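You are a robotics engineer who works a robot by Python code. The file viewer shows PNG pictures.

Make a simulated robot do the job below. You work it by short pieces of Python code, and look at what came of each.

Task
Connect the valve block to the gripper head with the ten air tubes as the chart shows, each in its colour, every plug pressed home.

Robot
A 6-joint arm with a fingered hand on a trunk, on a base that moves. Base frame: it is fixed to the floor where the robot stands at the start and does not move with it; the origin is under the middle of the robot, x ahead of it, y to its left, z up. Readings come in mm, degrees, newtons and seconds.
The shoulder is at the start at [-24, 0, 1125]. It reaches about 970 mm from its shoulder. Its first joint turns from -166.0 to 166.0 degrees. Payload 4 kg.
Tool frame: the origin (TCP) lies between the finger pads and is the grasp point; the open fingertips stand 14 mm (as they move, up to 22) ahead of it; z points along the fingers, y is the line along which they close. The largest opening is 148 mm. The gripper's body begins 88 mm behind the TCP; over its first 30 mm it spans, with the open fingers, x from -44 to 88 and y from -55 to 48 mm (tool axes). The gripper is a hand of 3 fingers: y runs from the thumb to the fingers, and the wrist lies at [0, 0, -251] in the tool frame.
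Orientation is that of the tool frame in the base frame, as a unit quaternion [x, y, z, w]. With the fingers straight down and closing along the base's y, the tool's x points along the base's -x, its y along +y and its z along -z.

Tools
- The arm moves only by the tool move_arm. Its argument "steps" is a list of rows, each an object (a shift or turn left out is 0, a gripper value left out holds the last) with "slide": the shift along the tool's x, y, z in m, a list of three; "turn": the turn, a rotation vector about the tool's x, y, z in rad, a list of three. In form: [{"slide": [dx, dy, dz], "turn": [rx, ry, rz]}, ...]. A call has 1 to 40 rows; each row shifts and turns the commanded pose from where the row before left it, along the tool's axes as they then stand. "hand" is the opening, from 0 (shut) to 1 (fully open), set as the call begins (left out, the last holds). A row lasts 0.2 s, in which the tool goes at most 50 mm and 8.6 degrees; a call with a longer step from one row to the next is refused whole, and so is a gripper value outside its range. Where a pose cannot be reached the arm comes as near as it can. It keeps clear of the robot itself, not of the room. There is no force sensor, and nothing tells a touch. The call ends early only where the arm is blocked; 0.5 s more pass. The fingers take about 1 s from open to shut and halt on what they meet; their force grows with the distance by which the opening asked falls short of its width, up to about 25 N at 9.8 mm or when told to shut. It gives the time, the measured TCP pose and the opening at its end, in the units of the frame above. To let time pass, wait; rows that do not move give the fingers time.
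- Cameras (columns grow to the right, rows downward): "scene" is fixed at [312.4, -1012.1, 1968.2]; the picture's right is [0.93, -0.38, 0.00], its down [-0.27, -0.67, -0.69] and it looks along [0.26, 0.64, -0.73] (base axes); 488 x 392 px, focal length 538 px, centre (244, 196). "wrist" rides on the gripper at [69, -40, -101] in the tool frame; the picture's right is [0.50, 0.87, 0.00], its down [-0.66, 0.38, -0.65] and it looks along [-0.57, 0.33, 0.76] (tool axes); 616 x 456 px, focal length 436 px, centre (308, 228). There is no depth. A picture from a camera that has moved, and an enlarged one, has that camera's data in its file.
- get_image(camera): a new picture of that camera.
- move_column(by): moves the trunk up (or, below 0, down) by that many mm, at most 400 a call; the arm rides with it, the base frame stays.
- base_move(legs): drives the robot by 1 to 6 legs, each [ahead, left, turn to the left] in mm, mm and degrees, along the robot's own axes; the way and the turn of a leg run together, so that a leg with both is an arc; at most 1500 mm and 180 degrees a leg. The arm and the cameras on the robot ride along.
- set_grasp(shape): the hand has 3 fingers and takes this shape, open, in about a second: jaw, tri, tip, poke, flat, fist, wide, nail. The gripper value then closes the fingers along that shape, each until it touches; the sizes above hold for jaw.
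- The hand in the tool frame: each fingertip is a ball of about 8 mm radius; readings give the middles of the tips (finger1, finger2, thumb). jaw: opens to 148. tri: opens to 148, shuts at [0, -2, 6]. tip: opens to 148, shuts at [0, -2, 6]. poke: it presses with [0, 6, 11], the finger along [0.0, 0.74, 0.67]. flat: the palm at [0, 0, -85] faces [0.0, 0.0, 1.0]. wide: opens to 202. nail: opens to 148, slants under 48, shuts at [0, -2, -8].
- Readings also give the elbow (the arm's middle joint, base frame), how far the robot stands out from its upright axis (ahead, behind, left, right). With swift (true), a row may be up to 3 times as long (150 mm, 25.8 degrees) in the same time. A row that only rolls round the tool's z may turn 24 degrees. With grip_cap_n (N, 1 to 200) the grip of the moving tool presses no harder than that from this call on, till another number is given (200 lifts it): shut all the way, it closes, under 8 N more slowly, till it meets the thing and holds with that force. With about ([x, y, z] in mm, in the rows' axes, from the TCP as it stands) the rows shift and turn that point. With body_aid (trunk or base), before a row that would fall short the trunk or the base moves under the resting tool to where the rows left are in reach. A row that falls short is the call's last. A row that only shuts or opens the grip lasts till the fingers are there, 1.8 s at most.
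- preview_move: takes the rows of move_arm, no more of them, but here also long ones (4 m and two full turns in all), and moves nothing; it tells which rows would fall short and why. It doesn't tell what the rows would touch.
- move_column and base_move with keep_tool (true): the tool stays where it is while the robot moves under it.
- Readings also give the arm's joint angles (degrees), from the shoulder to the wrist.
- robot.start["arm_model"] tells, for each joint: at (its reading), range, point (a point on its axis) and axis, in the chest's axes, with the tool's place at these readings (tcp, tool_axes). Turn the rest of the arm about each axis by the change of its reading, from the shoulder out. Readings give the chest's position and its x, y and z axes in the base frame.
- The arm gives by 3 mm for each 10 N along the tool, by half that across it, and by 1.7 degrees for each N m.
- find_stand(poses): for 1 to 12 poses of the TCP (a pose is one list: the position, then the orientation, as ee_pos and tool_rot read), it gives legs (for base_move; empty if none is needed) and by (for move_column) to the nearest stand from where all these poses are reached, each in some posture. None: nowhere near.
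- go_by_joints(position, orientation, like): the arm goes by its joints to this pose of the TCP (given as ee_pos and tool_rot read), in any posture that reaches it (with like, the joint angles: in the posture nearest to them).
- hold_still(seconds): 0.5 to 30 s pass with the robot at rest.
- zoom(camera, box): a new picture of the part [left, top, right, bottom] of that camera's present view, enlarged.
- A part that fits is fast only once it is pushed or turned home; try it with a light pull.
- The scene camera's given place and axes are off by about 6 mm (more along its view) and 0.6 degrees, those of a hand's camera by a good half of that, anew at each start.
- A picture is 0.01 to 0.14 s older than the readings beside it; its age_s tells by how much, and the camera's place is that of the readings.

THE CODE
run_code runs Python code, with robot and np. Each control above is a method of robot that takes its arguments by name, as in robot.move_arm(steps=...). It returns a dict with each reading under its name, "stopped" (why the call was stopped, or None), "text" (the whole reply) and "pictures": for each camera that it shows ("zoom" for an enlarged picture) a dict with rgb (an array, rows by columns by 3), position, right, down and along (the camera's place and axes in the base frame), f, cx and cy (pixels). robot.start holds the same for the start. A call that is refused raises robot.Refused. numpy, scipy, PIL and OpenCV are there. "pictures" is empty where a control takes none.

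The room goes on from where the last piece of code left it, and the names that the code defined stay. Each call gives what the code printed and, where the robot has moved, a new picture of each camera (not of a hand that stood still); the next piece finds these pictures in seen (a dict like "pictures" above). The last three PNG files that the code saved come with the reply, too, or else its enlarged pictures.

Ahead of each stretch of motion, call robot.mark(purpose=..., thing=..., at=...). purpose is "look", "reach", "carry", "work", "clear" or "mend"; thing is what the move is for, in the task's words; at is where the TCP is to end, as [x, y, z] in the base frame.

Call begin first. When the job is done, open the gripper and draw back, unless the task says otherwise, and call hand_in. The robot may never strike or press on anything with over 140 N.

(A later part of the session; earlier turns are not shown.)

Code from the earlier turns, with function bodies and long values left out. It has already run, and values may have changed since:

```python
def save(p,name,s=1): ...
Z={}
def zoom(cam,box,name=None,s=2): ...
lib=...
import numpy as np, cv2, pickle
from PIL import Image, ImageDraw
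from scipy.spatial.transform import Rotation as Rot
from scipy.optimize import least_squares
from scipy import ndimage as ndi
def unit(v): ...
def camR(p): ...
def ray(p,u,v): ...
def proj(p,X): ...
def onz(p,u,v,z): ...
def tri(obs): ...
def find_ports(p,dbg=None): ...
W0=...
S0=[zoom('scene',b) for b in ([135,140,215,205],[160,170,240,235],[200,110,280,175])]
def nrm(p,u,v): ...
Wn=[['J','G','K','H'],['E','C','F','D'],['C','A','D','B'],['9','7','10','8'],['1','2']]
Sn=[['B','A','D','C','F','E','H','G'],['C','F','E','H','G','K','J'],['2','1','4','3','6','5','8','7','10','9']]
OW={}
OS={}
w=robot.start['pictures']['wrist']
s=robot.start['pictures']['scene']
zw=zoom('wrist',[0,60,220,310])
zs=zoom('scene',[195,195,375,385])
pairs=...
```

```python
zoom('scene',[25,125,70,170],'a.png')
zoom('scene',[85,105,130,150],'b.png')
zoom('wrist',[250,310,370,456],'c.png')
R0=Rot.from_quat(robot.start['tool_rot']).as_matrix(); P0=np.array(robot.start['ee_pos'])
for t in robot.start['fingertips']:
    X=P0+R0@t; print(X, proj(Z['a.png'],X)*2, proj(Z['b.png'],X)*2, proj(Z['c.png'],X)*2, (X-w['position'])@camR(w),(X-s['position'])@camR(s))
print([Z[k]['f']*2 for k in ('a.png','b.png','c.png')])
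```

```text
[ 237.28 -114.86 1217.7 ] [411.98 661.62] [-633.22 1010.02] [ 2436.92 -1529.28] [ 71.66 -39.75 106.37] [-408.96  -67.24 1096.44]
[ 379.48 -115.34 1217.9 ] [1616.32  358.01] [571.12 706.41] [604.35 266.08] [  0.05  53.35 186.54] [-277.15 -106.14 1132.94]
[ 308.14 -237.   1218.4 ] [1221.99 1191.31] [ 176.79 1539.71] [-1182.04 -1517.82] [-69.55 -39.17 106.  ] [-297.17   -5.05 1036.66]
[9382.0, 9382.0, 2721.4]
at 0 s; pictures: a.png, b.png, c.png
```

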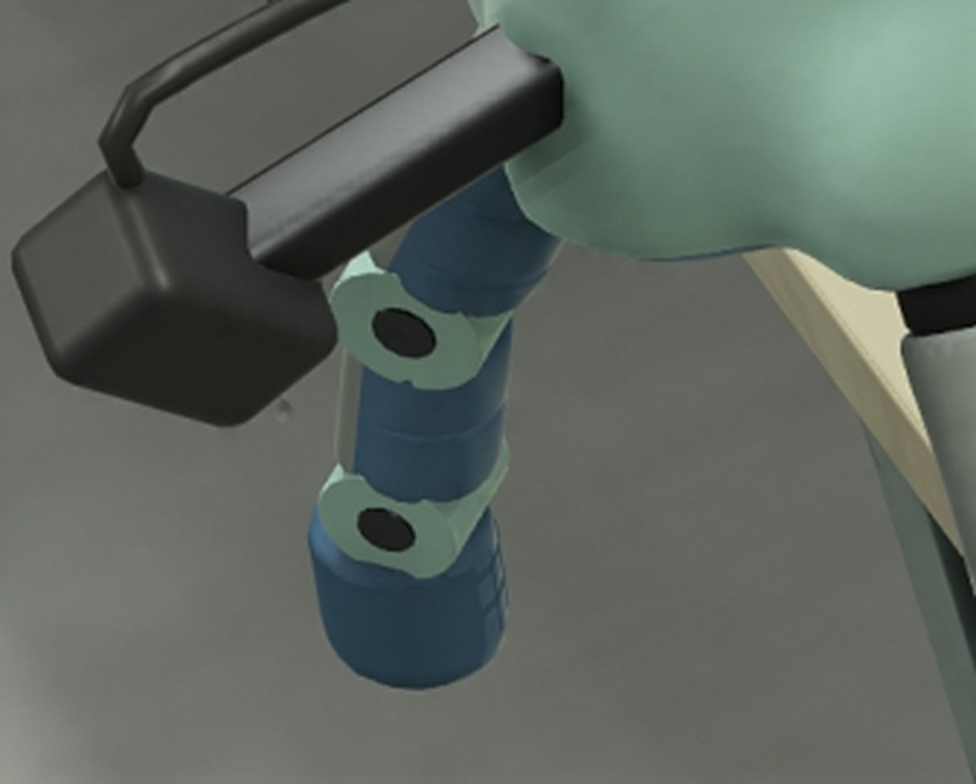

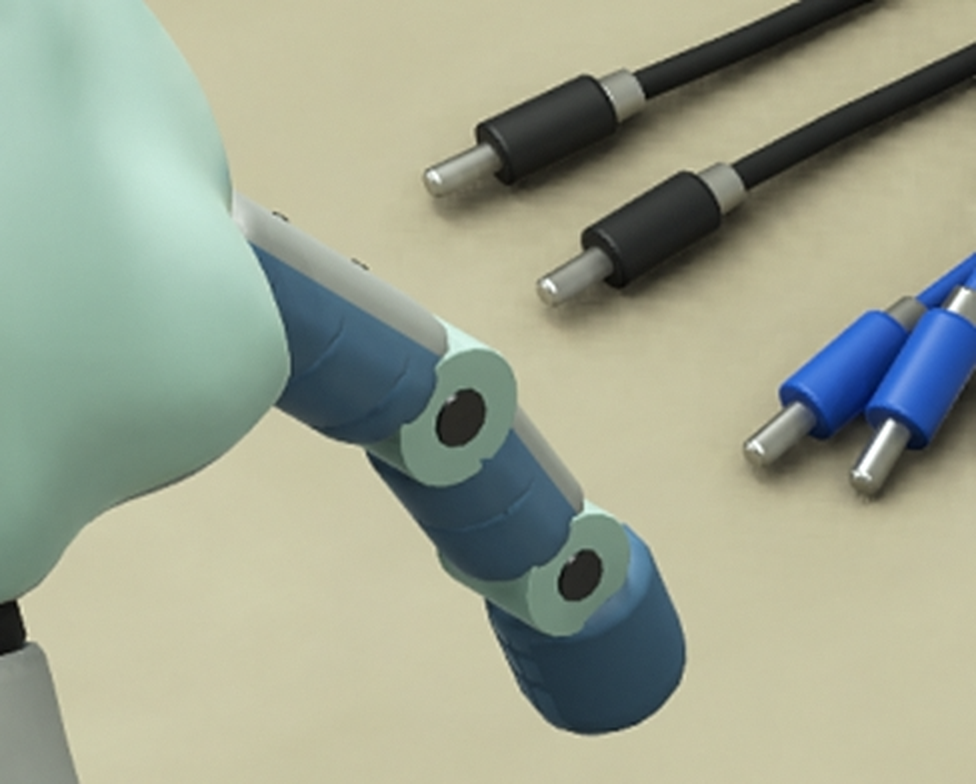

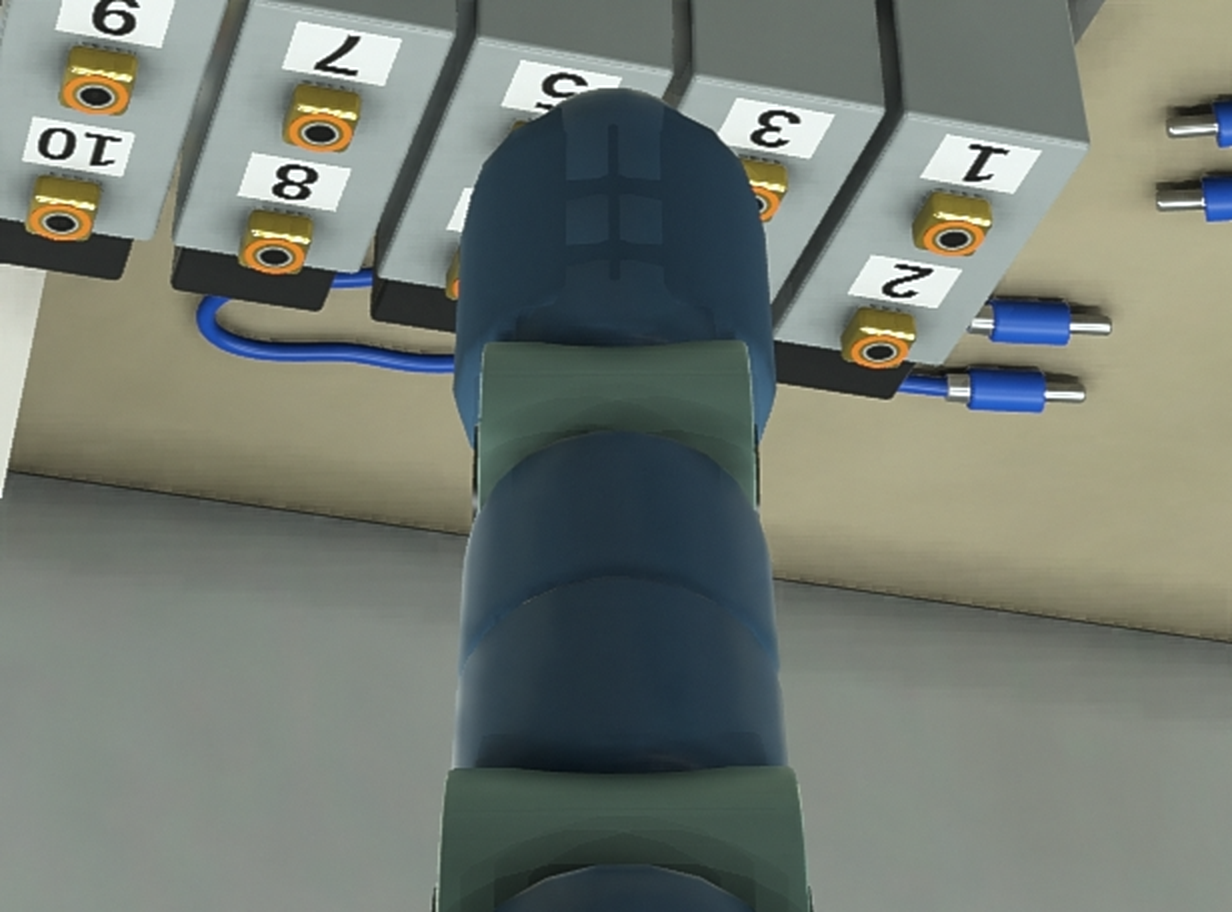

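```python
lib2 = r'''
HN=['A','B','C','D','E','F','G','H','J','K']; VN=[str(i) for i in range(1,11)]
def grid(g,i):
    # g: x,y,z,yaw,along,across ; i index 0..9
    c,s_=np.cos(g[3]),np.sin(g[3]); a=(i%2-0.5)*g[5]; b=(2-i//2)*g[4]
    return np.array([g[0]+c*a-s_*b,g[1]+s_*a+c*b,g[2]])
def portpos(n,cal=None):
    cal=cal or CAL
    return grid(cal['H'],HN.index(n)) if n in HN else grid(cal['V'],VN.index(n))
def corr(p,d):
    # d: rot(3, rad, camera axes), shift(3, camera axes)
    Rc=camR(p); u,_,vt=np.linalg.svd(Rc); Rc=u@vt
    R2=Rc@Rot.from_rotvec(d[:3]).as_matrix()
    q=dict(p); q['position']=np.array(p['position'])+Rc@d[3:6]; q['right'],q['down'],q['along']=R2.T
    return q
def fix(p,cal=None):
    cal=cal or CAL
    if p.get('fixed'): return p
    q=corr(p,cal['S'] if np.linalg.norm(np.array(p['position'])-[312.4,-1012.1,1968.2])<1 else cal['W']); q['fixed']=True
    return q
def meta(p): return {k:v for k,v in p.items() if k!='rgb'}
def bundle(OBS,cal,verbose=True,sp=0.3,sr=0.0008):
    views=sorted({o[0] for o in OBS if o[0]!='S'})
    def unpack(x): return dict(W=x[0:6],S=x[6:12],H=x[12:18],V=x[18:24]),{v:x[24+6*i:30+6*i] for i,v in enumerate(views)}
    def res(x,split=False):
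        c,dv=unpack(x); r=[]
        for vid,n,p,u,v in OBS:
            q=corr(p,c['S']) if vid=='S' else corr(p,c['W']+dv[vid])
            X=portpos(n,c); e=(proj(q,X)-[u,v])*np.linalg.norm(X-q['position'])/p['f']
            r+=list(e/0.1)
        if split: return np.array(r).reshape(-1,2)*0.1
        r+=list(c['W'][:3]/np.radians(.3))+list(c['W'][3:]/2.5)+list(c['S'][:3]/np.radians(.5))+list(c['S'][3:]/[5,5,9])
        for v in views: r+=list(dv[v][:3]/sr)+list(dv[v][3:]/sp)
        return np.array(r)
    x0=np.r_[cal['W'],cal['S'],cal['H'],cal['V'],np.zeros(6*len(views))]
    o=least_squares(res,x0,x_scale='jac',loss='soft_l1',f_scale=2.5)
    c,dv=unpack(o.x); sd=np.sqrt(np.diag(np.linalg.inv(o.jac.T@o.jac)))
    if verbose:
        e=res(o.x,True); print('rms mm',np.sqrt((e**2).mean()),'max',np.abs(e).max())
        for k in 'WS': print(k,np.degrees(c[k][:3]),c[k][3:])
        for k in 'HV': print(k,c[k][:3],np.degrees(c[k][3]),c[k][4:])
        print('sd W',np.degrees(sd[:3]),sd[3:6],'H',sd[12:15],'V',sd[18:21])
        for v in views: print(v,np.degrees(dv[v][:3]),dv[v][3:])
    return c
'''
open('lib2.py','w').write(lib2); exec(lib2)
OBS=[('w0',n,meta(o[0]),o[1],o[2]) for n,o in OW.items()]+[('S',n,meta(o[0]),o[1],o[2]) for n,o in OS.items()]
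CAL=dict(W=np.zeros(6),S=np.zeros(6),H=np.array([550,22,908,.24,64,52.]),V=np.array([748,74,942,.24,54,52.]))
CAL=bundle(OBS,CAL)
zwf,zsf=fix(zw),fix(zs)
for a,b in pairs:
    X,e=tri([(zwf,a[0]/2,a[1]/2),(zsf,b[0]/2,b[1]/2)]); print(X,np.array(e))
```

```text
rms mm 0.02570878706888332 max 0.07094121895202138
W [-0.25  0.12  0.32] [-0.08 -0.07  0.02]
S [-0.29 -0.24 -0.36] [-0.15 -0.4   0.08]
H [543.08  18.44 914.03] 13.620108182064754 [63.86 51.81]
V [737.03  65.46 949.74] 13.62163069947294 [51.88 51.81]
sd W [0.1  0.16 0.19] [2.42 2.3  2.42] H [3.63 3.51 4.38] V [4.9  4.02 4.17]
w0 [-0.01  0.    0.01] [-0. -0.  0.]
[ 558.42 -230.96  855.73] [0.4 0.4]
[ 553.17 -185.68  856.05] [1.05 1.05]
[ 575.72 -274.22  858.35] [0.19 0.19]
[ 614.67 -285.79  856.89] [0.45 0.45]
[ 793.23 -125.37  854.53] [1.12 1.12]
[ 810.82 -133.89  855.68] [0.7 0.7]
[ 590.55 -151.91  858.35] [0.84 0.84]
at 0 s; pictures: none, as the robot has not moved
```

```python
lib3 = r'''
def scene_tiles(boxes=None):
    boxes=boxes or [[x,y,x+122,y+98] for x in (70,180,290) for y in (40,125,210,294)]
    return [fix(robot.zoom(camera='scene',box=b)['pictures']['zoom']) for b in boxes]
def ortho(tiles,z,xr=(250,1050),yr=(-650,750),k=1.0,gridstep=100):
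    xs=np.arange(xr[1],xr[0],-1/k); ys=np.arange(yr[1],yr[0],-1/k)
    Xg,Yg=np.meshgrid(xs,ys,indexing='ij'); P=np.stack([Xg,Yg,np.full_like(Xg,z)],-1)
    out=np.zeros(Xg.shape+(3,),np.uint8)
    for p in tiles:
        uv=(proj(p,P)-.5).astype(np.float32); h,w_=p['rgb'].shape[:2]
        m=(uv[...,0]>1)&(uv[...,0]<w_-2)&(uv[...,1]>1)&(uv[...,1]<h-2)
        out[m]=cv2.remap(p['rgb'],uv[...,0],uv[...,1],cv2.INTER_CUBIC)[m]
    im=Image.fromarray(out); d=ImageDraw.Draw(im)
    for x in range(int(np.ceil(xr[0]/gridstep))*gridstep,int(xr[1]),gridstep):
        for y in range(int(np.ceil(yr[0]/gridstep))*gridstep,int(yr[1]),gridstep):
            u,v=(yr[1]-y)*k,(xr[1]-x)*k; d.line([u-4,v,u+4,v],fill=(255,0,0)); d.line([u,v-4,u,v+4],fill=(255,0,0)); d.text((u+3,v+2),f'{x},{y}',fill=(200,0,0))
    return im
'''
open('lib3.py','w').write(lib3); exec(lib3)
T0=scene_tiles(); ortho(T0,854).save('a.png')
zb=fix(zoom('wrist',[30,95,115,160],'b.png'))
```

```text
at 0 s; pictures: a.png, b.png
```

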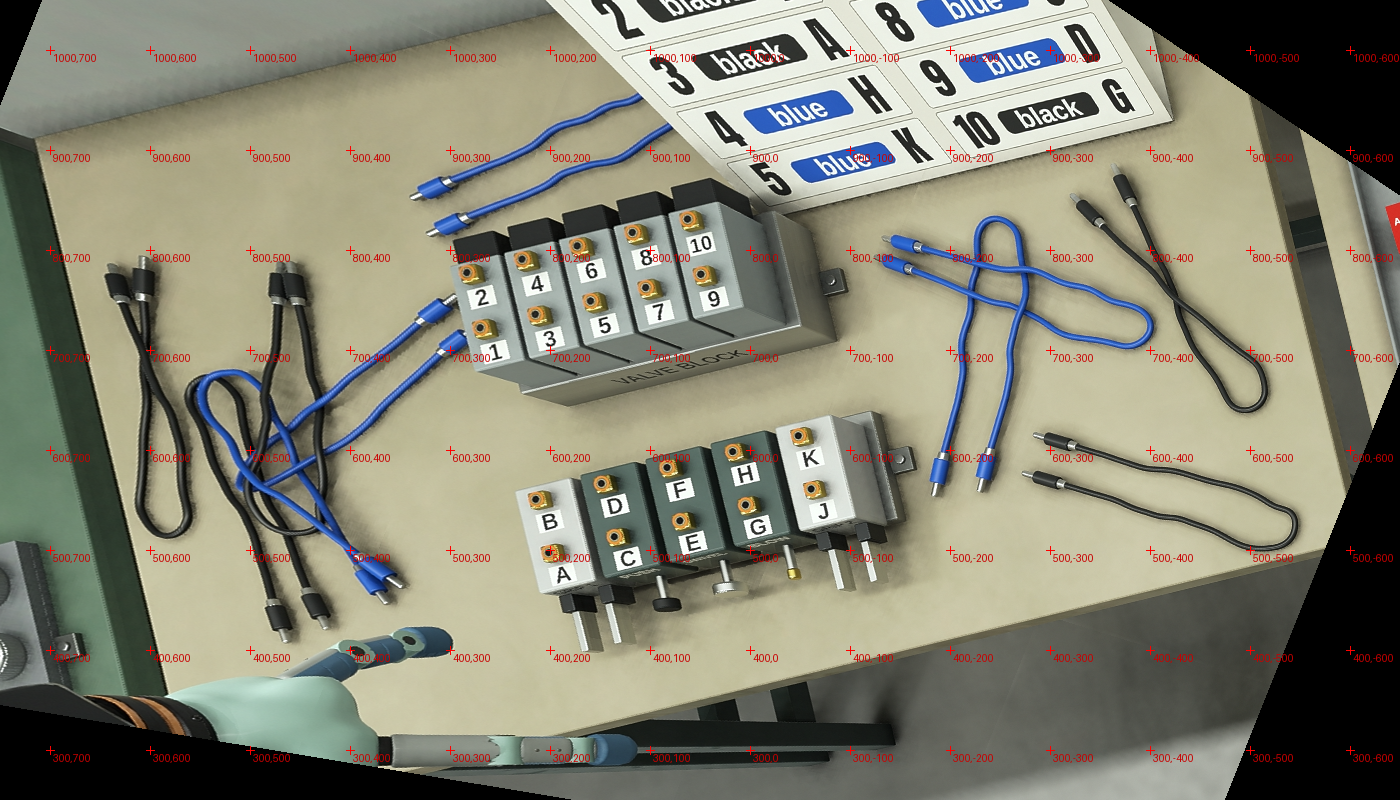

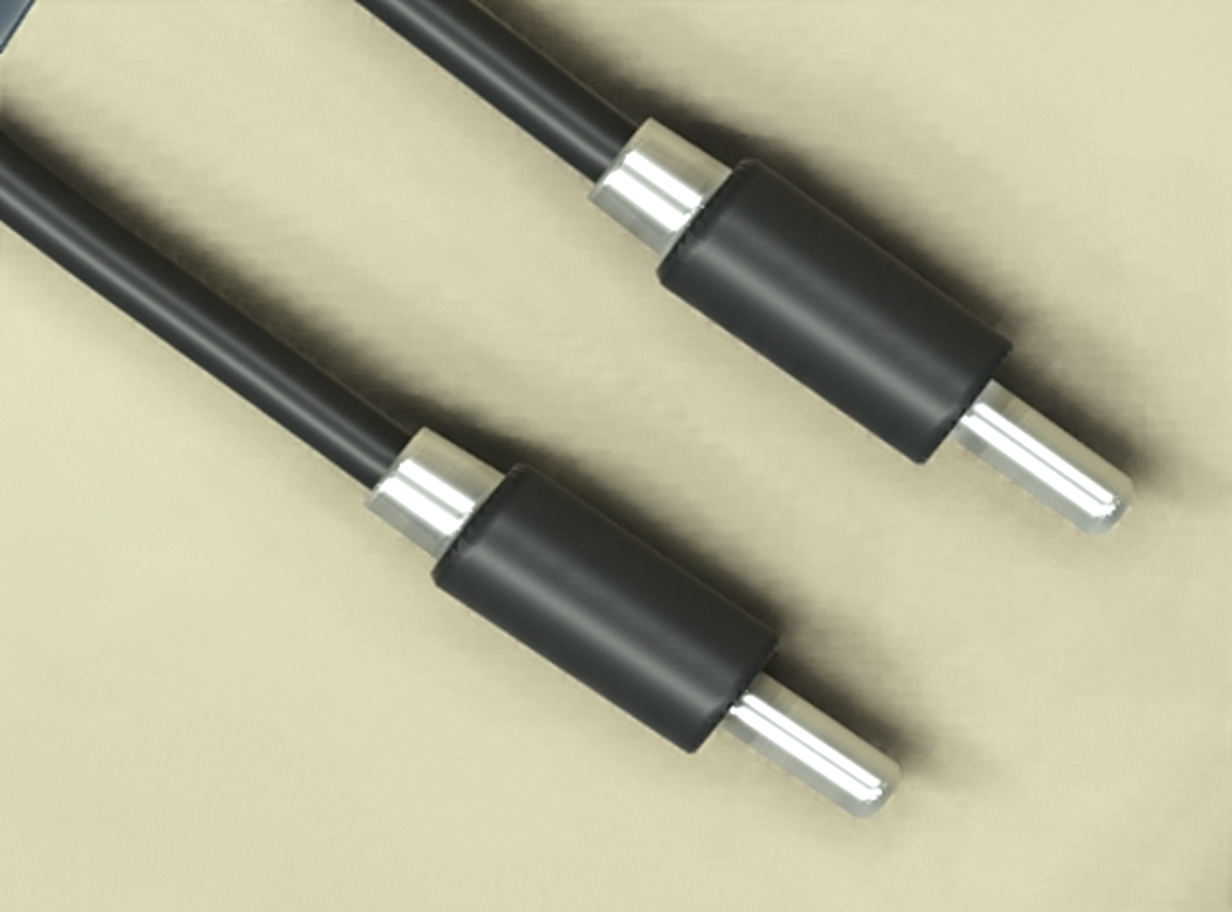

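```python
zz=856
def pt(u,v): return onz(zb,u/2,v/2,zz)
tip=pt(884,797); bf=pt(737,696); bb=pt(474,520); fb=pt(393,465)
print(tip,[np.linalg.norm(a-b) for a,b in((tip,bf),(bf,bb),(bb,fb))])
def width(a,b,X):
    ang=np.arccos(ray(zb,a[0]/2,a[1]/2)@ray(zb,b[0]/2,b[1]/2)); return ang*np.linalg.norm(X-zb['position'])
print('barrel',width((778,640),(695,752),bf),'pin',width((767,673),(727,725),bf),'ferr',width((423,427),(365,503),fb),'tube',width((213,292),(180,336),fb))
pl=np.array([[1075,446],[1120,455],[1170,468],[1220,478],[1260,495],[1290,510],[1298,528],[1285,546],[1255,546],[1210,526],[1160,515],[1110,498],[1063,485]])
print(np.linalg.norm(np.diff(pl,axis=0),axis=1).sum())
for b in ([95,55,225,150],): pass
im=ortho(T0,854,xr=(380,820),yr=(250,680),k=2.2,gridstep=50); im.save('a.png')
im=ortho(T0,854,xr=(480,920),yr=(-570,-100),k=2.2,gridstep=50); im.save('b.png')
```

```text
[ 615.42 -285.61  856.  ] [np.float64(13.839708174718364), np.float64(23.711853858327952), np.float64(7.135670417860862)]
barrel 11.986773060884707 pin 5.639195646763401 ferr 7.987505099850794 tube 4.518541769249095
499.4644193927372
at 0 s; pictures: a.png, b.png
```

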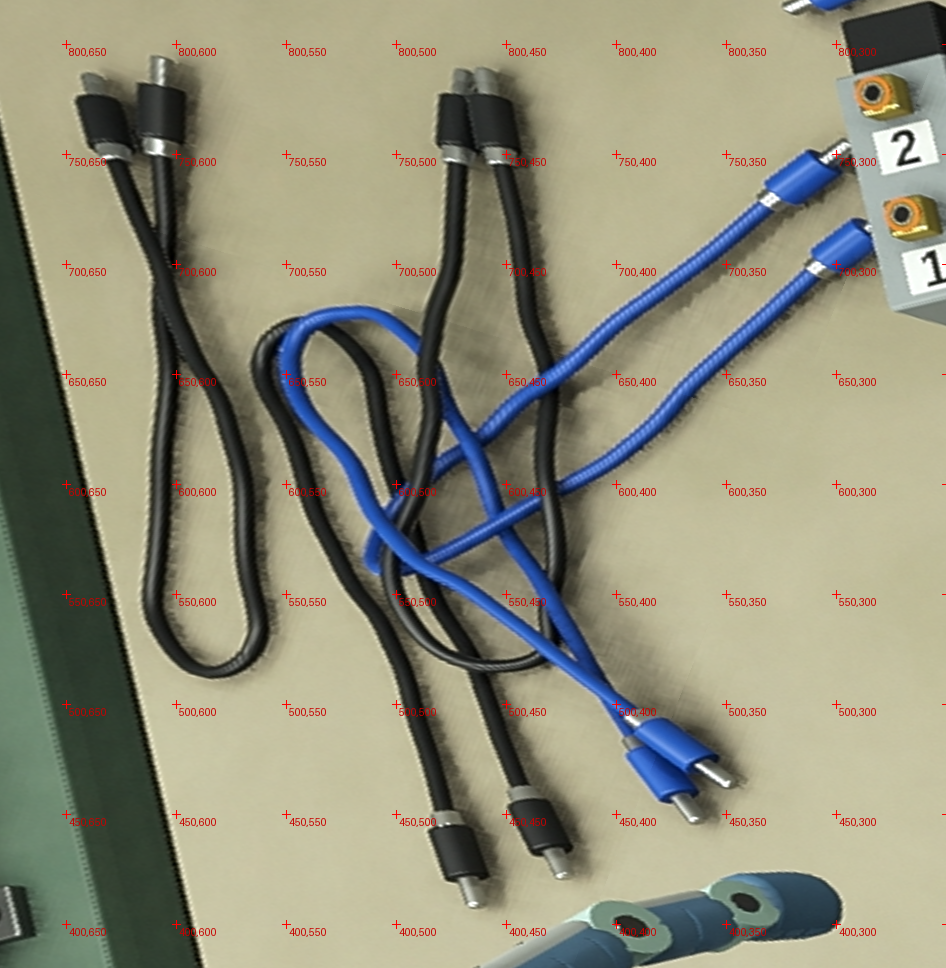

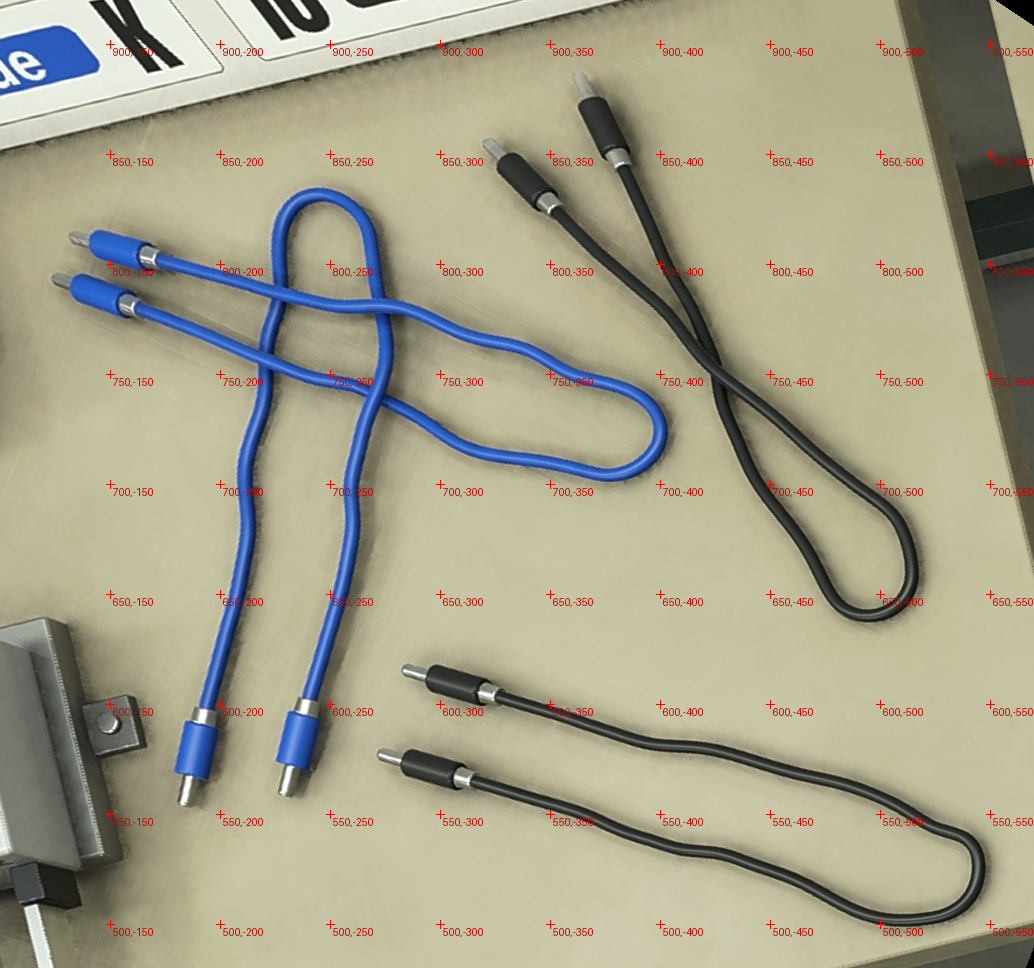

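```python
lib4 = r'''
AM=robot.start['arm_model']; JI=[0,1,3,4,5,6]
JAT=np.array(AM['at']); JR=np.array(AM['range']); JP=np.array(AM['point'],float); JA=np.array(AM['axis'],float)
def rotm(a,t):
    K=np.array([[0,-a[2],a[1]],[a[2],0,-a[0]],[-a[1],a[0],0]]); return np.eye(3)+np.sin(t)*K+(1-np.cos(t))*K@K
def fk(q,chest,full=False):
    R=np.eye(3);t=np.zeros(3); pts=[];axs=[]
    for i in JI:
        pts.append(R@JP[i]+t); axs.append(R@unit(JA[i]))
        Ri=rotm(unit(JA[i]),np.radians(q[i]-JAT[i])); t=t+R@(JP[i]-Ri@JP[i]); R=R@Ri
    cp,cR=chest
    P=cp+cR@(R@np.array(AM['tcp'])+t); Rt=cR@R@np.array(AM['tool_axes']).T
    if full: return P,Rt,cp+np.array(pts)@cR.T,np.array(axs)@cR.T
    return P,Rt
def chest_of(r): return np.array(r['chest position'],float),np.array(r['chest axes'],float).T
def ik(P,R,q0,chest,it=60):
    q=np.array(q0,float)
    for k in range(it):
        p,r,pts,axs=fk(q,chest,True)
        e=np.r_[(P-p)/300,Rot.from_matrix(R@r.T).as_rotvec()]
        if np.abs(e).max()<2e-4: break
        J=np.vstack([np.cross(axs,p-pts).T/300,axs.T])
        dq=J.T@np.linalg.solve(J@J.T+1e-4*np.eye(6),e); m=np.abs(dq).max()
        if m>.3: dq*=.3/m
        q[JI]+=np.degrees(dq); q=np.clip(q,JR[:,0],JR[:,1])
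    return q,max(np.linalg.norm(e[:3])*300,np.degrees(np.linalg.norm(e[3:])))
UP=np.array([0,0,1.])
def hd(a): return np.array([np.cos(np.radians(a)),np.sin(np.radians(a)),0])
ET={'thumb':np.array([0,-1.,0]),'f1':np.array([.866,.5,0]),'f2':np.array([-.866,.5,0])}
def R_from(z,e,third='thumb'):
    z=unit(z); e=unit(e-z*(e@z)); et=unit(ET[third]); zt=np.array([0,0,1.])
    return np.array([z,e,np.cross(z,e)]).T@np.array([zt,et,np.cross(zt,et)])
def R_pick(az,th,third='thumb'):
    h=hd(az); t=np.radians(th); return R_from(np.sin(t)*h-np.cos(t)*UP,np.cos(t)*h+np.sin(t)*UP,third)
def best_ik(P,R,chest):
    out=[]
    for q5 in (0,-90,90):
      for q7 in (-120,0,120):
        az=-np.degrees(np.arctan2(P[1]-chest[0][1],P[0]-chest[0][0]))
        q,e=ik(P,R,[az,30,0,70,q5,60,q7],chest,40)
        if e<.5: return q,e
        out.append((e,q))
    e,q=min(out,key=lambda t:t[0]); return q,e
'''
open('lib4.py','w').write(lib4); exec(lib4)
ch0=chest_of(robot.start)
print(fk(robot.start['joint angles'],ch0))
plugs={'K1a':(575,-274,75),'K1b':(615,-286,75),'B1a':(558,-231,172),'B1b':(553,-186,170),'B2a':(793,-125,72),'B2b':(811,-134,76),'K2a':(855,-320,46),'K2b':(885,-365,28),
'B3a':(820,322,112),'B3b':(852,338,112),'B4a':(755,293,-55),'B4b':(725,275,-52),'B5a':(465,347,-122),'B5b':(447,363,-145),'K3a':(788,462,8),'K3b':(788,472,-3),'K4a':(408,464,-165),'K4b':(422,425,-160),'K5a':(785,640,17),'K5b':(793,607,0)}
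for dx,dy in ((150,0),):
    ch=(ch0[0]+[dx,dy,0],ch0[1])
    for n,(x,y,az) in plugs.items():
        P=np.array([x,y,860])-hd(az)*30
        q,e=best_ik(P,R_pick(az,40),ch); print(n,q.round(),round(e,1))
    for n in ['10','2','A','J']:
        for az in (0,90,180,-90):
            q,e=best_ik(portpos(n)+[0,0,60],R_pick(az,-28),ch); print(n,az,q.round(),round(e,1))
```

```text
(array([ 308.85, -156.77, 1224.34]), array([[-1., -0.,  0.],
       [-0.,  1., -0.],
       [-0., -0., -1.]]))
K1a [48. 55.  0. 77. 39. 74. 34.] 0.0
K1b [47. 60.  0. 65. 39. 78. 39.] 0.0
B1a [ 22.  63.   0.  54.  -7.  95. -13.] 0.0
B1b [19. 60.  0. 62. -4. 91. -9.] 0.0
B2a [27. 65.  0. 50. 46. 72. 61.] 0.0
B2b [26. 76.  0. 27. 43. 83. 67.] 0.0
K2a [37. 78.  0. 24. 45. 72. 83.] 31.2
K2b [  37.   78.    0.   25. -135.  -60.  -83.] 24.3
B3a [-11.  87.   0.   2.  35.  92.  77.] 60.3
B3b [ -11.   77.    0.   22. -145.  -82. -106.] 88.7
B4a [-41.  68.   0.  47. -48.  72. -64.] 0.0
B4b [-41.  59.   0.  65. -52.  64. -57.] 0.0
B5a [-49.  66.   0.  53. -10.  96.  -5.] 0.0
B5b [-44.  65.   0.  54.   2.  95.  11.] 0.0
K3a [-42.  60.   0.  65. -64.  28. -95.] 0.0
K3b [-45.  65.   0.  53. -57.  41. -93.] 0.0
K4a [-47.  70.   0.  43.  16.  96.  31.] 0.0
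K4b [-46.  67.   0.  49.  12.  95.  24.] 0.0
K5a [ -51.   90.    0.    2.  -29.   51. -138.] 34.5
K5b [ -52.   79.    0.   25.  -42.   51. -111.] 50.5
10 0 [  2.  73.   0.   2.  -1. 115. 172.] 35.2
10 90 [ -8.  47.   0.  54. -30.  77. 106.] 0.0
10 180 [ 3. 27.  0. 92.  4. 25. -6.] 0.0
10 -90 [  13.   50.    0.   50.   29.   81. -110.] 0.0
2 0 [ -14.   72.    0.    4.    5.  115. -164.] 17.7
2 90 [-26.  51.   0.  50. -28.  87. 121.] 0.0
2 180 [-20.  25.   0.  97. -27.  26.  41.] 0.0
2 -90 [  -5.   38.    0.   73.   31.   63. -100.] 0.0
A 0 [ -16.   25.    0.  104.    6.   70. -167.] 0.0
A 90 [-36.  20.   0. 116. -31.  60. 148.] 0.0
A 180 [-30.   2.   0. 145. -87.  17. 113.] 0.0
A -90 [  -3.   10.    0.  131.   46.   40. -125.] 0.0
J 0 [ 12.  31.   0.  92.  -4.  77. 170.] 0.0
J 90 [ -1.  16.   0. 120. -42.  45. 123.] 0.0
J 180 [ 21.   6.   0. 138.  81.  12. -98.] 0.0
J -90 [  29.   24.    0.  108.   32.   61. -140.] 0.0
at 0 s; pictures: none, as the robot has not moved
```

```python
sf=fix(s)
zz_=fix(zoom('scene',[0,230,140,392],'a.png'))
zoom('scene',[0,0,140,120],'b.png')
for uv in [(28,297),(20,320),(110,385),(125,390)]:
    pass
def ony(p,u,v,y):
    d=ray(p,u,v); o=p['position']; return o+d*(y-o[1])/d[1]
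for uv in [(17,270),(18,290),(12,310),(68,325),(78,370)]:
    print(uv,[ony(sf,*uv,y).round() for y in (-150,0,150)])
print(robot.find_stand(poses=[list(portpos('10')+[0,0,60])+list(Rot.from_matrix(R_pick(90,-28)).as_quat()), [575,-300,860]+list(Rot.from_matrix(R_pick(75,40)).as_quat())]))
```

```text
(17, 270) [array([  98., -150.,  950.]), array([ 60.,   0., 772.]), array([ 23., 150., 595.])]
(18, 290) [array([  79., -150.,  878.]), array([ 38.,   0., 688.]), array([ -3., 150., 498.])]
(12, 310) [array([  44., -150.,  809.]), array([ -3.,   0., 607.]), array([-49., 150., 405.])]
(68, 325) [array([ 147., -150.,  669.]), array([119.,   0., 443.]), array([ 90., 150., 217.])]
(78, 370) [array([ 119., -150.,  420.]), array([ 85.,   0., 150.]), array([  51.,  150., -119.])]
{'stopped': None, 'text': 'legs: [[300.0, -150.0, 0.0]]\nby: 0.0', 'legs': [[300.0, -150.0, 0.0]], 'by': 0.0, 'pictures': {}}
at 0 s; pictures: scene, wrist, a.png, b.png
```

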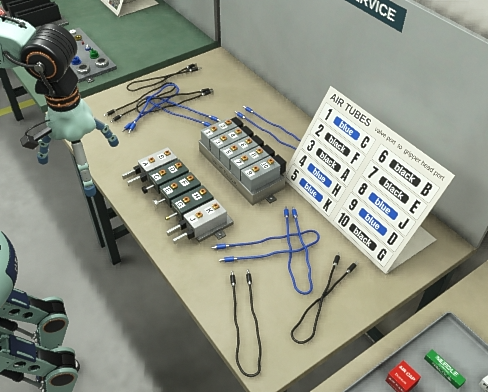

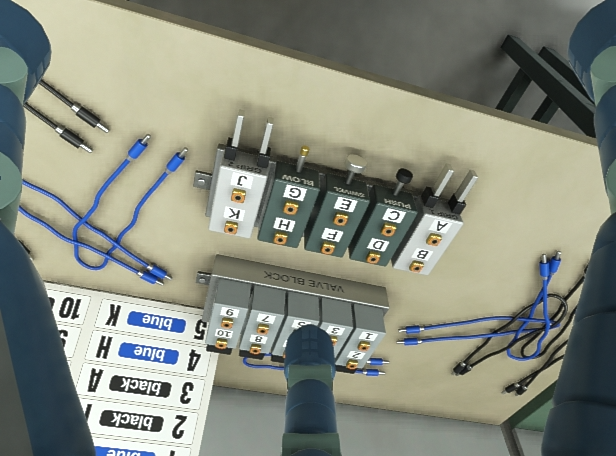

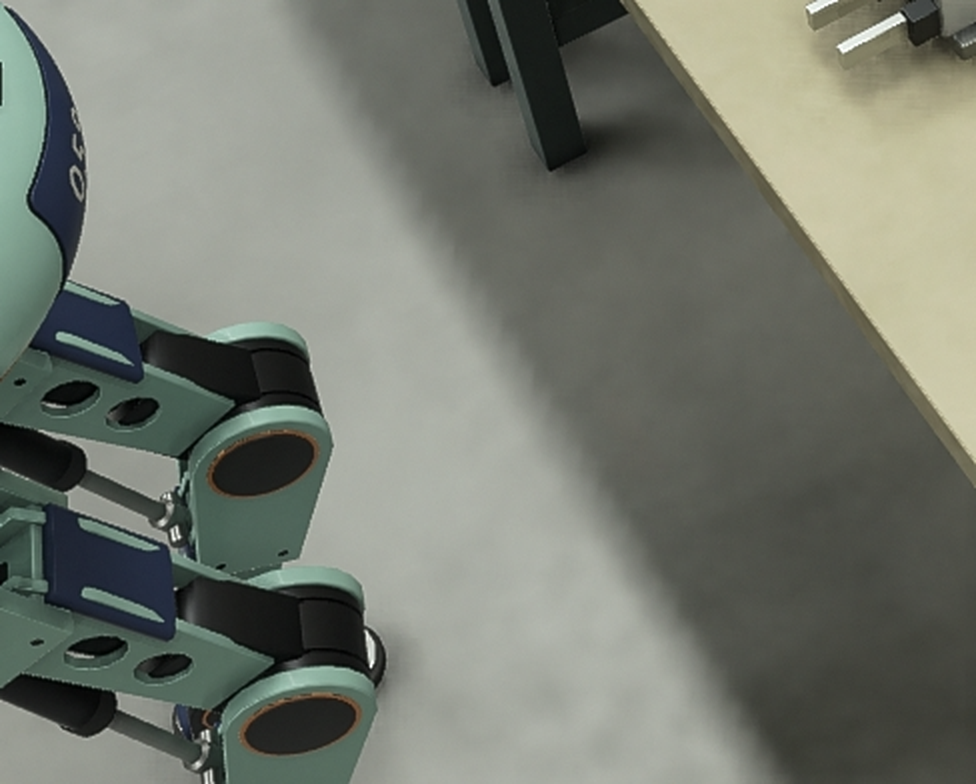

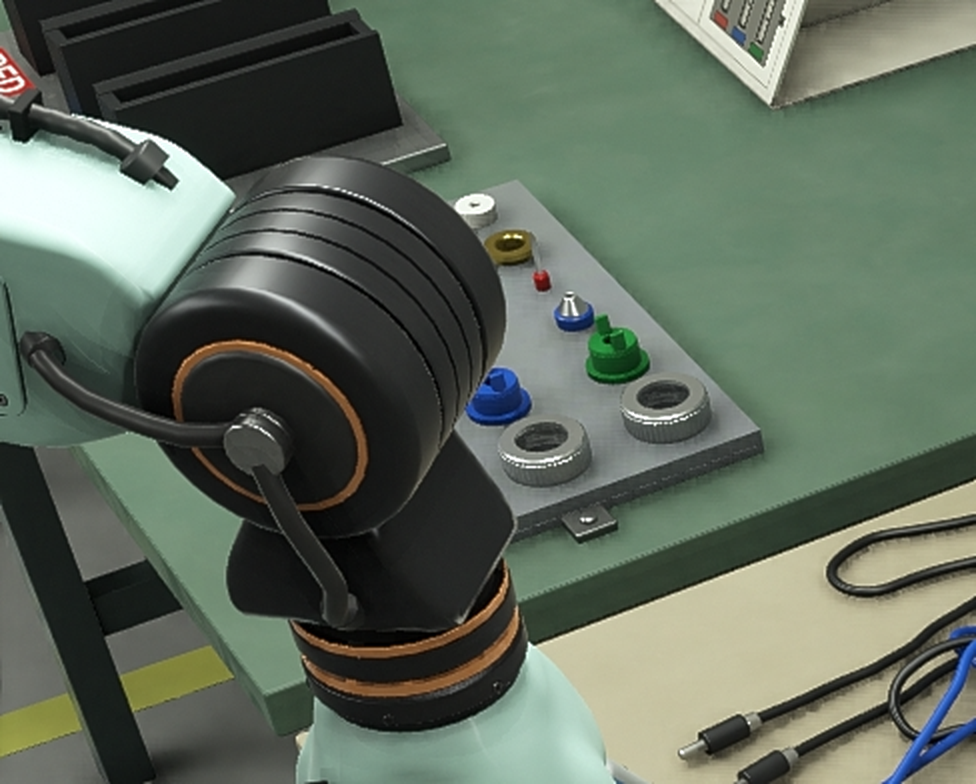

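```python
robot.mark(purpose='reach',thing='blue air tube',at=[585,-235,870])
v=Rot.from_euler('z',-6.8,degrees=True).apply([197,-55,0])
r=robot.base_move(legs=[[float(v[0]),float(v[1]),13.6]])
print(r['text'])
```

```text
time: 1.9
ee_pos: [528.1, -136.8, 1224.2]
tool_rot: [-0.116, 0.993, 0.0, 0.0]
grip_width: 147.9
shape: jaw
fingertips: [[71.2, 41.1, 6.4], [-71.0, 40.9, 6.2], [0.1, -80.9, 5.7]]
joint angles: [28.8, -9.4, 0.0, 103.2, 3.7, 79.5, -119.3]
elbow: [194.3, -45.5, 1499.8]
trunk travel left (down, up): [-275.0, 42.0]
robot x, y, heading: [191.0, -58.6, 13.6]
stands out: [392.0, 278.0, 349.0, 260.0]
chest position: [140.1, -68.7, 1129.6]
chest axes: [[0.964, 0.2303, -0.1327], [-0.2323, 0.9726, 0.0001], [0.1291, 0.0307, 0.9912]]
at 2 s; pictures: scene, wrist
```

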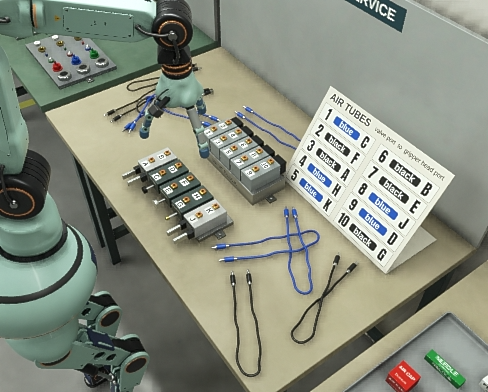

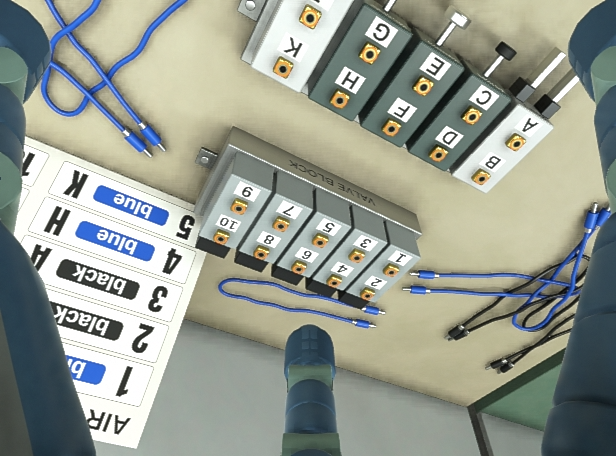

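```python
lib5 = r'''
def find_ports2(p):
    im=p['rgb'].astype(float); R,G,B=im[...,0],im[...,1],im[...,2]
    org=(R>110)&(R>1.22*G)&(R>1.7*B)&(G>50)
    org=ndi.binary_closing(org,iterations=1)
    hole=ndi.binary_fill_holes(org)&~org
    lab,n=ndi.label(hole); out=[]; g=im.mean(2)
    for i in range(1,n+1):
        m=lab==i
        if m.sum()<30: continue
        lo,hi=np.percentile(g[m],10),np.percentile(g[m],90)
        if lo>70 or hi-lo<25: continue
        dark=m&(g<lo+0.35*(hi-lo))
        l2,n2=ndi.label(dark); k=np.argmax(np.bincount(l2.ravel())[1:])+1; dark=ndi.binary_fill_holes(l2==k)
        ys,xs=np.nonzero(dark); y2,x2=np.nonzero(m)
        if not(0.28<dark.sum()/m.sum()<0.56): continue
        if np.hypot(xs.mean()-x2.mean(),ys.mean()-y2.mean())>0.08*np.sqrt(m.sum()): continue
        out.append((xs.mean()+.5,ys.mean()+.5,dark.sum()))
    return out
def zbox(p,X,half,cam):
    W_,H_=(616,456) if cam=='wrist' else (488,392)
    c=proj(p,X); hw=half; hh=half*H_/W_
    c=np.clip(c,[hw,hh],[W_-hw,H_-hh])
    return [float(c[0]-hw),float(c[1]-hh),float(c[0]+hw),float(c[1]+hh)]
def see_ports(vid,names=None,tol=5):
    p=fix(robot.get_image(camera='wrist')['pictures']['wrist']); got={}
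    for n in names or HN+VN:
        if n in got: continue
        X=portpos(n); d=(X-p['position'])@p['along']
        if d<40: continue
        c=proj(p,X)
        if not(8<c[0]<608 and 8<c[1]<448): continue
        z=robot.zoom(camera='wrist',box=zbox(p,X,max(45,14*436/d*1.4),'wrist'))['pictures']['zoom']; zf=fix(z)
        for u,v,a in find_ports2(z):
            for m in names or HN+VN:
                Y=portpos(m)
                if m not in got and np.linalg.norm(np.cross(ray(zf,u,v),Y-zf['position']))<tol: got[m]=(vid,m,meta(z),u,v)
    return list(got.values())
'''
open('lib5.py','w').write(lib5); exec(lib5)
o=see_ports('w1',tol=12); print([x[1] for x in o]); OBS+=o
CAL=bundle(OBS,CAL)
zoom('wrist',[200,250,440,350],'a.png')
```

```text
['A', 'B', 'C', 'D', 'E', 'F', 'G', 'H', 'J', 'K', '3', '1', '2', '6', '4', '5', '7', '8', '9', '10']
rms mm 0.02495352131937708 max 0.07500216515226074
W [-0.27 -0.04  0.45] [-0.31  0.95  1.04]
S [-0.29 -0.08 -0.21] [-0.29  0.37 -3.97]
H [546.63  18.44 912.49] 13.41104334092329 [64.1  52.04]
V [741.46  64.87 948.42] 13.40622370952169 [52.07 52.01]
sd W [0.06 0.1  0.11] [1.96 2.13 2.3 ] H [1.82 1.87 2.67] V [2.1  2.01 2.67]
w0 [-0.    0.    0.03] [-0.07  0.01 -0.03]
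w1 [-0.   -0.   -0.02] [0.07 0.01 0.04]
at 2 s; pictures: a.png
```

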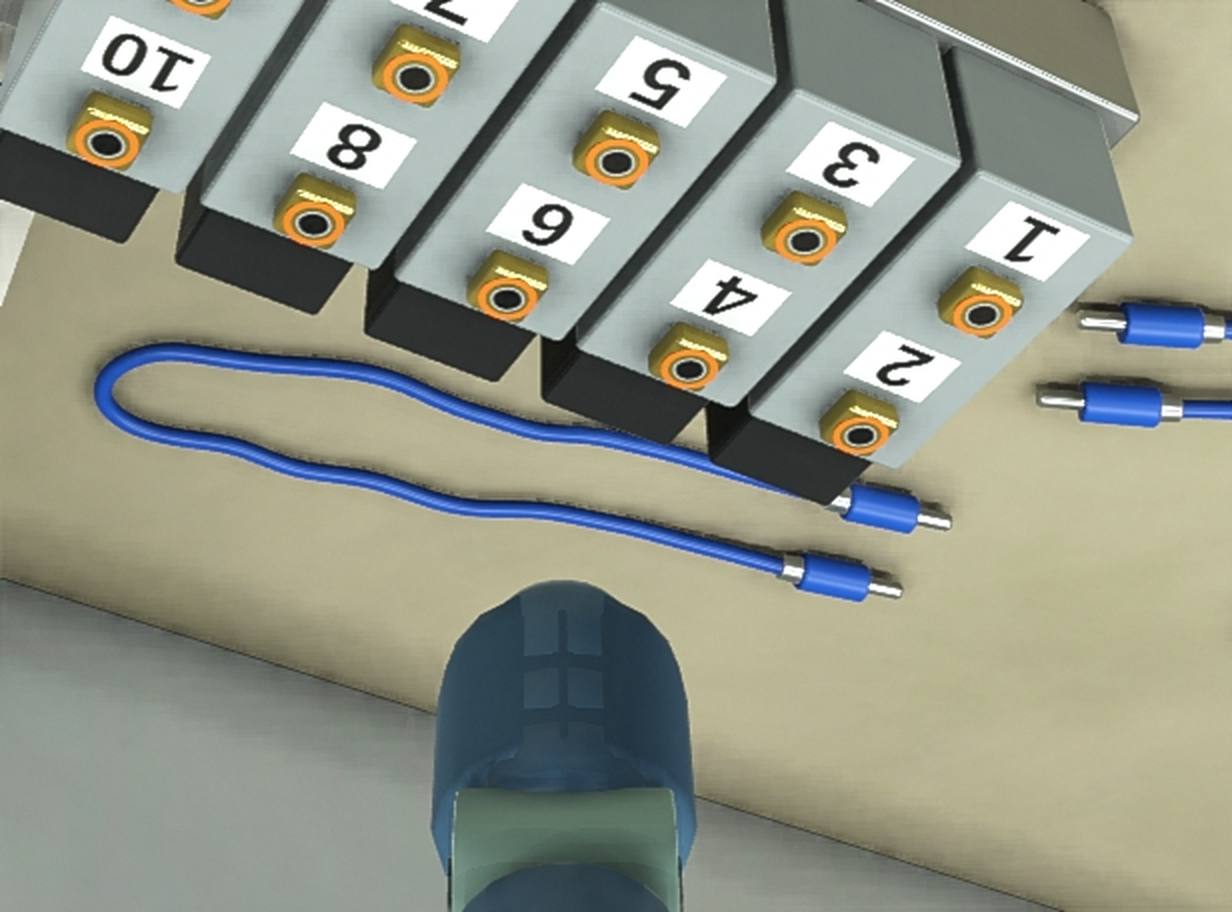

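```python
lib6 = r'''
RP,RB,RF=2.8,6.0,4.0; LP,LB,LF=14.,38.,45.
def plug_samples(p,T,a):
    """edge samples of a plug with tip T, pointing along a: 3d points, outward 3d normals, part ids"""
    C=np.array(p['position']); v=C-(T-a*20); vp=v-a*(v@a); d=np.linalg.norm(vp); b=vp/d; n=np.cross(a,b); front=(v@a)>0
    tanv=abs(v@a)/d; S=[]
    def side(r,s0,s1,k,pid):
        if s1<=s0: return
        for sg in(1,-1):
            c=r/d; m=b*c+sg*n*np.sqrt(1-c*c)
            for s_ in np.linspace(s0,s1,k): S.append((s_,r,m,m,pid))
    hid=5.3*tanv
    side(RP,1.8,LP-0.7-(0 if front else hid),10,0); side(RB,LP+1,LB-1,12,1); side(RF,LB+.7+(4.5*tanv if front else 0),LF-.8,4,2)
    def arc(s_,r,angs,sg,nn,pid):
        for t in np.radians(angs): S.append((s_,r,sg*b*np.cos(t)+n*np.sin(t),nn,pid))
    # the tip's outline, the barrel's ends, the collar's end
    sg=-1 if front else 1
    if tanv>0.8: arc(1.1,RP-.05,[-40,-25,-10,0,10,25,40],sg,a,3)
    else: arc(0.1,1.8,[-50,-30,-10,10,30,50],sg,a,3)
    if front:
        arc(LP+.15,RB-.15,[-68,-60,-52,-44,44,52,60,68],-1,a,4); arc(LB-.15,RB-.15,[-65,-55,-40,-20,0,20,40,55,65],1,-a,5); arc(LF-.15,RF-.15,[-55,-40,-20,0,20,40,55],1,-a,6)
    else:
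        arc(LP+.15,RB-.15,[-65,-55,-40,-20,0,20,40,55,65],1,a,4); arc(LB-.15,RB-.15,[-68,-60,-52,52,60,68],-1,-a,5); arc(LB,RF,[-50,-25,0,25,50],1,-a,7)
    return S
def seg_dist(C,X,A,B):
    t=np.linspace(0,1,12)[:,None]; Q=A+(B-A)*t; d=X-C; L=np.linalg.norm(d); d=d/L
    u=np.clip((Q-C)@d,0,L-0.5); return np.linalg.norm(Q-C-u[:,None]*d,axis=1).min()
def finger_caps(r):
    P=np.array(r['ee_pos']); R=Rot.from_quat(r['tool_rot']).as_matrix(); out=[]
    for t in r['fingertips']:
        t=np.array(t); u=unit([t[0],t[1],0])
        out.append((P+R@(t-[0,0,1.5]),P+R@(t-[0,0,22]),11.0)); out.append((P+R@(t-[0,0,22]),P+R@(u*40+[0,0,-60]),12.0))
    return out
def fit_plug(views,T,a,prior=None,caps=(),search=(2.5,1.5,0.8,0.5,0.4),draw=None,parts=None):
    T=np.array(T,float); a=unit(a); T0,a0=T.copy(),a.copy()
    ims=[cv2.GaussianBlur(p['rgb'].astype(np.float32),(0,0),0.9) for p in views]
    for rad in search:
        M=[]
        for vi,(p,im) in enumerate(zip(views,ims)):
            sc=p['f']/np.linalg.norm(T-a*20-p['position']); H_,W_=im.shape[:2]
            for s_,r,m,nn,pid in plug_samples(p,T,a):
                if parts is not None and pid not in parts: continue
                X=T-a*s_+m*r
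                if any(seg_dist(p['position'],X,A,B)<rr for A,B,rr in caps): continue
                uv=proj(p,X)
                tg=a if pid<3 else np.cross(a,m); t2=unit(proj(p,X+tg*.1)-uv); n2=np.array([-t2[1],t2[0]])
                k=max(rad*sc,2.0); ts=np.arange(-k,k+.01,.5)
                pts=uv[None,None]+ts[:,None,None]*n2+np.array([-1.2,0,1.2])[None,:,None]*t2-.5
                if pts.min()<1 or pts[...,0].max()>W_-2 or pts[...,1].max()>H_-2: continue
                pr=cv2.remap(im,pts[...,0].astype(np.float32),pts[...,1].astype(np.float32),cv2.INTER_LINEAR).mean(1)
                g=np.linalg.norm(np.gradient(np.sqrt(pr+8)*14,axis=0),axis=1)*2
                w=g*np.exp(-.5*(ts/k)**2); j=np.argmax(w)
                while 0<j<len(g)-1 and max(g[j-1],g[j+1])>g[j]: j+=1 if g[j+1]>g[j-1] else -1
                if g[j]<4 or j in(0,len(ts)-1): continue
                de=g[j-1]-2*g[j]+g[j+1]; off=ts[j]+(.25*(g[j-1]-g[j+1])/de if de<0 else 0)
                M.append((vi,s_,m*r,n2,uv+off*n2,sc,pid))
        e1=unit(np.cross(a,[.3,.5,.8])); e2=np.cross(a,e1); Tc,ac=T.copy(),a.copy()
        def un(x): return Tc+x[:3],unit(ac+e1*x[3]+e2*x[4])
        sig=max(rad/4,0.1)
        def res(x,raw=False):
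            t,aa=un(x); e=np.array([(proj(views[vi],t-aa*s_+o)-q)@n2/sc for vi,s_,o,n2,q,sc,pid in M])
            if raw: return e
            e=np.sign(e)*np.sqrt(np.log1p((e/sig)**2))
            return np.r_[e,(t-T0)/15,(aa-a0)/.6,prior(t,aa) if prior else []]
        o=least_squares(res,np.zeros(5),x_scale=[1,1,1,.03,.03]); T,a=un(o.x); e=res(o.x,True)
    info=dict(n=len(M),inl=int((np.abs(e)<.2).sum()),med=round(float(np.median(np.abs(e))),3) if len(e) else None,sd=np.sqrt(np.diag(np.linalg.inv(o.jac.T@o.jac))))
    if draw:
        ts_=[]
        for vi,p in enumerate(views):
            im=overlay(p,T,a,caps); d=ImageDraw.Draw(im); k=im.height/p['rgb'].shape[0]
            for (v_,s_,o_,n2,q,sc,pid),ee in zip(M,e):
                if v_==vi: d.ellipse([q[0]*k-1.5,q[1]*k-1.5,q[0]*k+1.5,q[1]*k+1.5],fill=(0,255,0) if abs(ee)<.2 else (255,0,0))
            ts_.append(im)
        hcat(ts_).save(draw)
    return T,a,info
def overlay(p,T,a,caps=(),H=640):
    k=H/p['rgb'].shape[0]; im=Image.fromarray(p['rgb']).resize((int(p['rgb'].shape[1]*k),H),Image.LANCZOS); d=ImageDraw.Draw(im)
    e1=unit(np.cross(a,[.3,.5,.8])); e2=np.cross(a,e1); t=np.linspace(0,2*np.pi,37)[:,None]
    for s_,r in((0,1.8),(LP,RB),(LB,RB),(LF,RF)):
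        for q in proj(p,T-a*s_+r*(np.cos(t)*e1+np.sin(t)*e2))*k: d.point(tuple(q),fill=(255,255,0))
    return im
def hcat(ims):
    ims=[Image.fromarray(i['rgb']) if isinstance(i,dict) else i for i in ims]
    H=max(i.height for i in ims); ims=[i if i.height==H else i.resize((int(i.width*H/i.height),H),Image.LANCZOS) for i in ims]
    o=Image.new('RGB',(sum(i.width for i in ims),H)); x=0
    for i in ims: o.paste(i,(x,0)); x+=i.width
    return o
LAST={}
def shot(cam,X,mm=45):
    p=fix(robot.get_image(camera=cam)['pictures'][cam]); d=np.linalg.norm(X-p['position'])
    half=min(max(mm*p['f']/d,25),307 if cam=='wrist' else 243)
    return fix(robot.zoom(camera=cam,box=zbox(p,X,half,cam))['pictures']['zoom'])
def azel(a): return round(float(np.degrees(np.arctan2(a[1],a[0]))),1),round(float(np.degrees(np.arcsin(a[2]))),1)
'''
open('lib6.py','w').write(lib6); exec(lib6)
zbw=dict(zb); 
# start views, re-corrected with the present fit
def refix(p,old):
    q=dict(p); base=robot.start['pictures']['wrist']
    for k in('position','right','down','along'): q[k]=base[k]
    q.pop('fixed',None); return fix(q)
zw0=refix(zw,None); zb0=refix(zb,None)
for (x,y,az) in [(560,-231,172),(555,-186,170),(578,-274,75),(617,-286,75)]:
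    T=np.array([x,y,854.]); a=hd(az); vs=[zw0,shot('scene',T-a*22)]
    T,a,info=fit_plug(vs,T,a,search=(4,3,2,1,.6,.5),draw='a.png' if x==560 else 'b.png'); print(T,azel(a),info)
```

```text
[ 560.71 -231.7   853.91] (164.6, -1.1) {'n': 108, 'inl': 65, 'med': 0.152, 'sd': array([0.04, 0.07, 0.13, 0.  , 0.  ])}
[ 556.52 -185.44  857.66] (166.2, 6.5) {'n': 97, 'inl': 49, 'med': 0.194, 'sd': array([0.05, 0.05, 0.1 , 0.  , 0.  ])}
[ 579.52 -275.26  855.02] (73.1, 0.5) {'n': 108, 'inl': 76, 'med': 0.131, 'sd': array([0.05, 0.03, 0.1 , 0.  , 0.  ])}
[ 618.28 -286.74  854.77] (72.6, 0.3) {'n': 103, 'inl': 66, 'med': 0.104, 'sd': array([0.06, 0.03, 0.1 , 0.  , 0.  ])}
at 2 s; pictures: a.png, b.png
```

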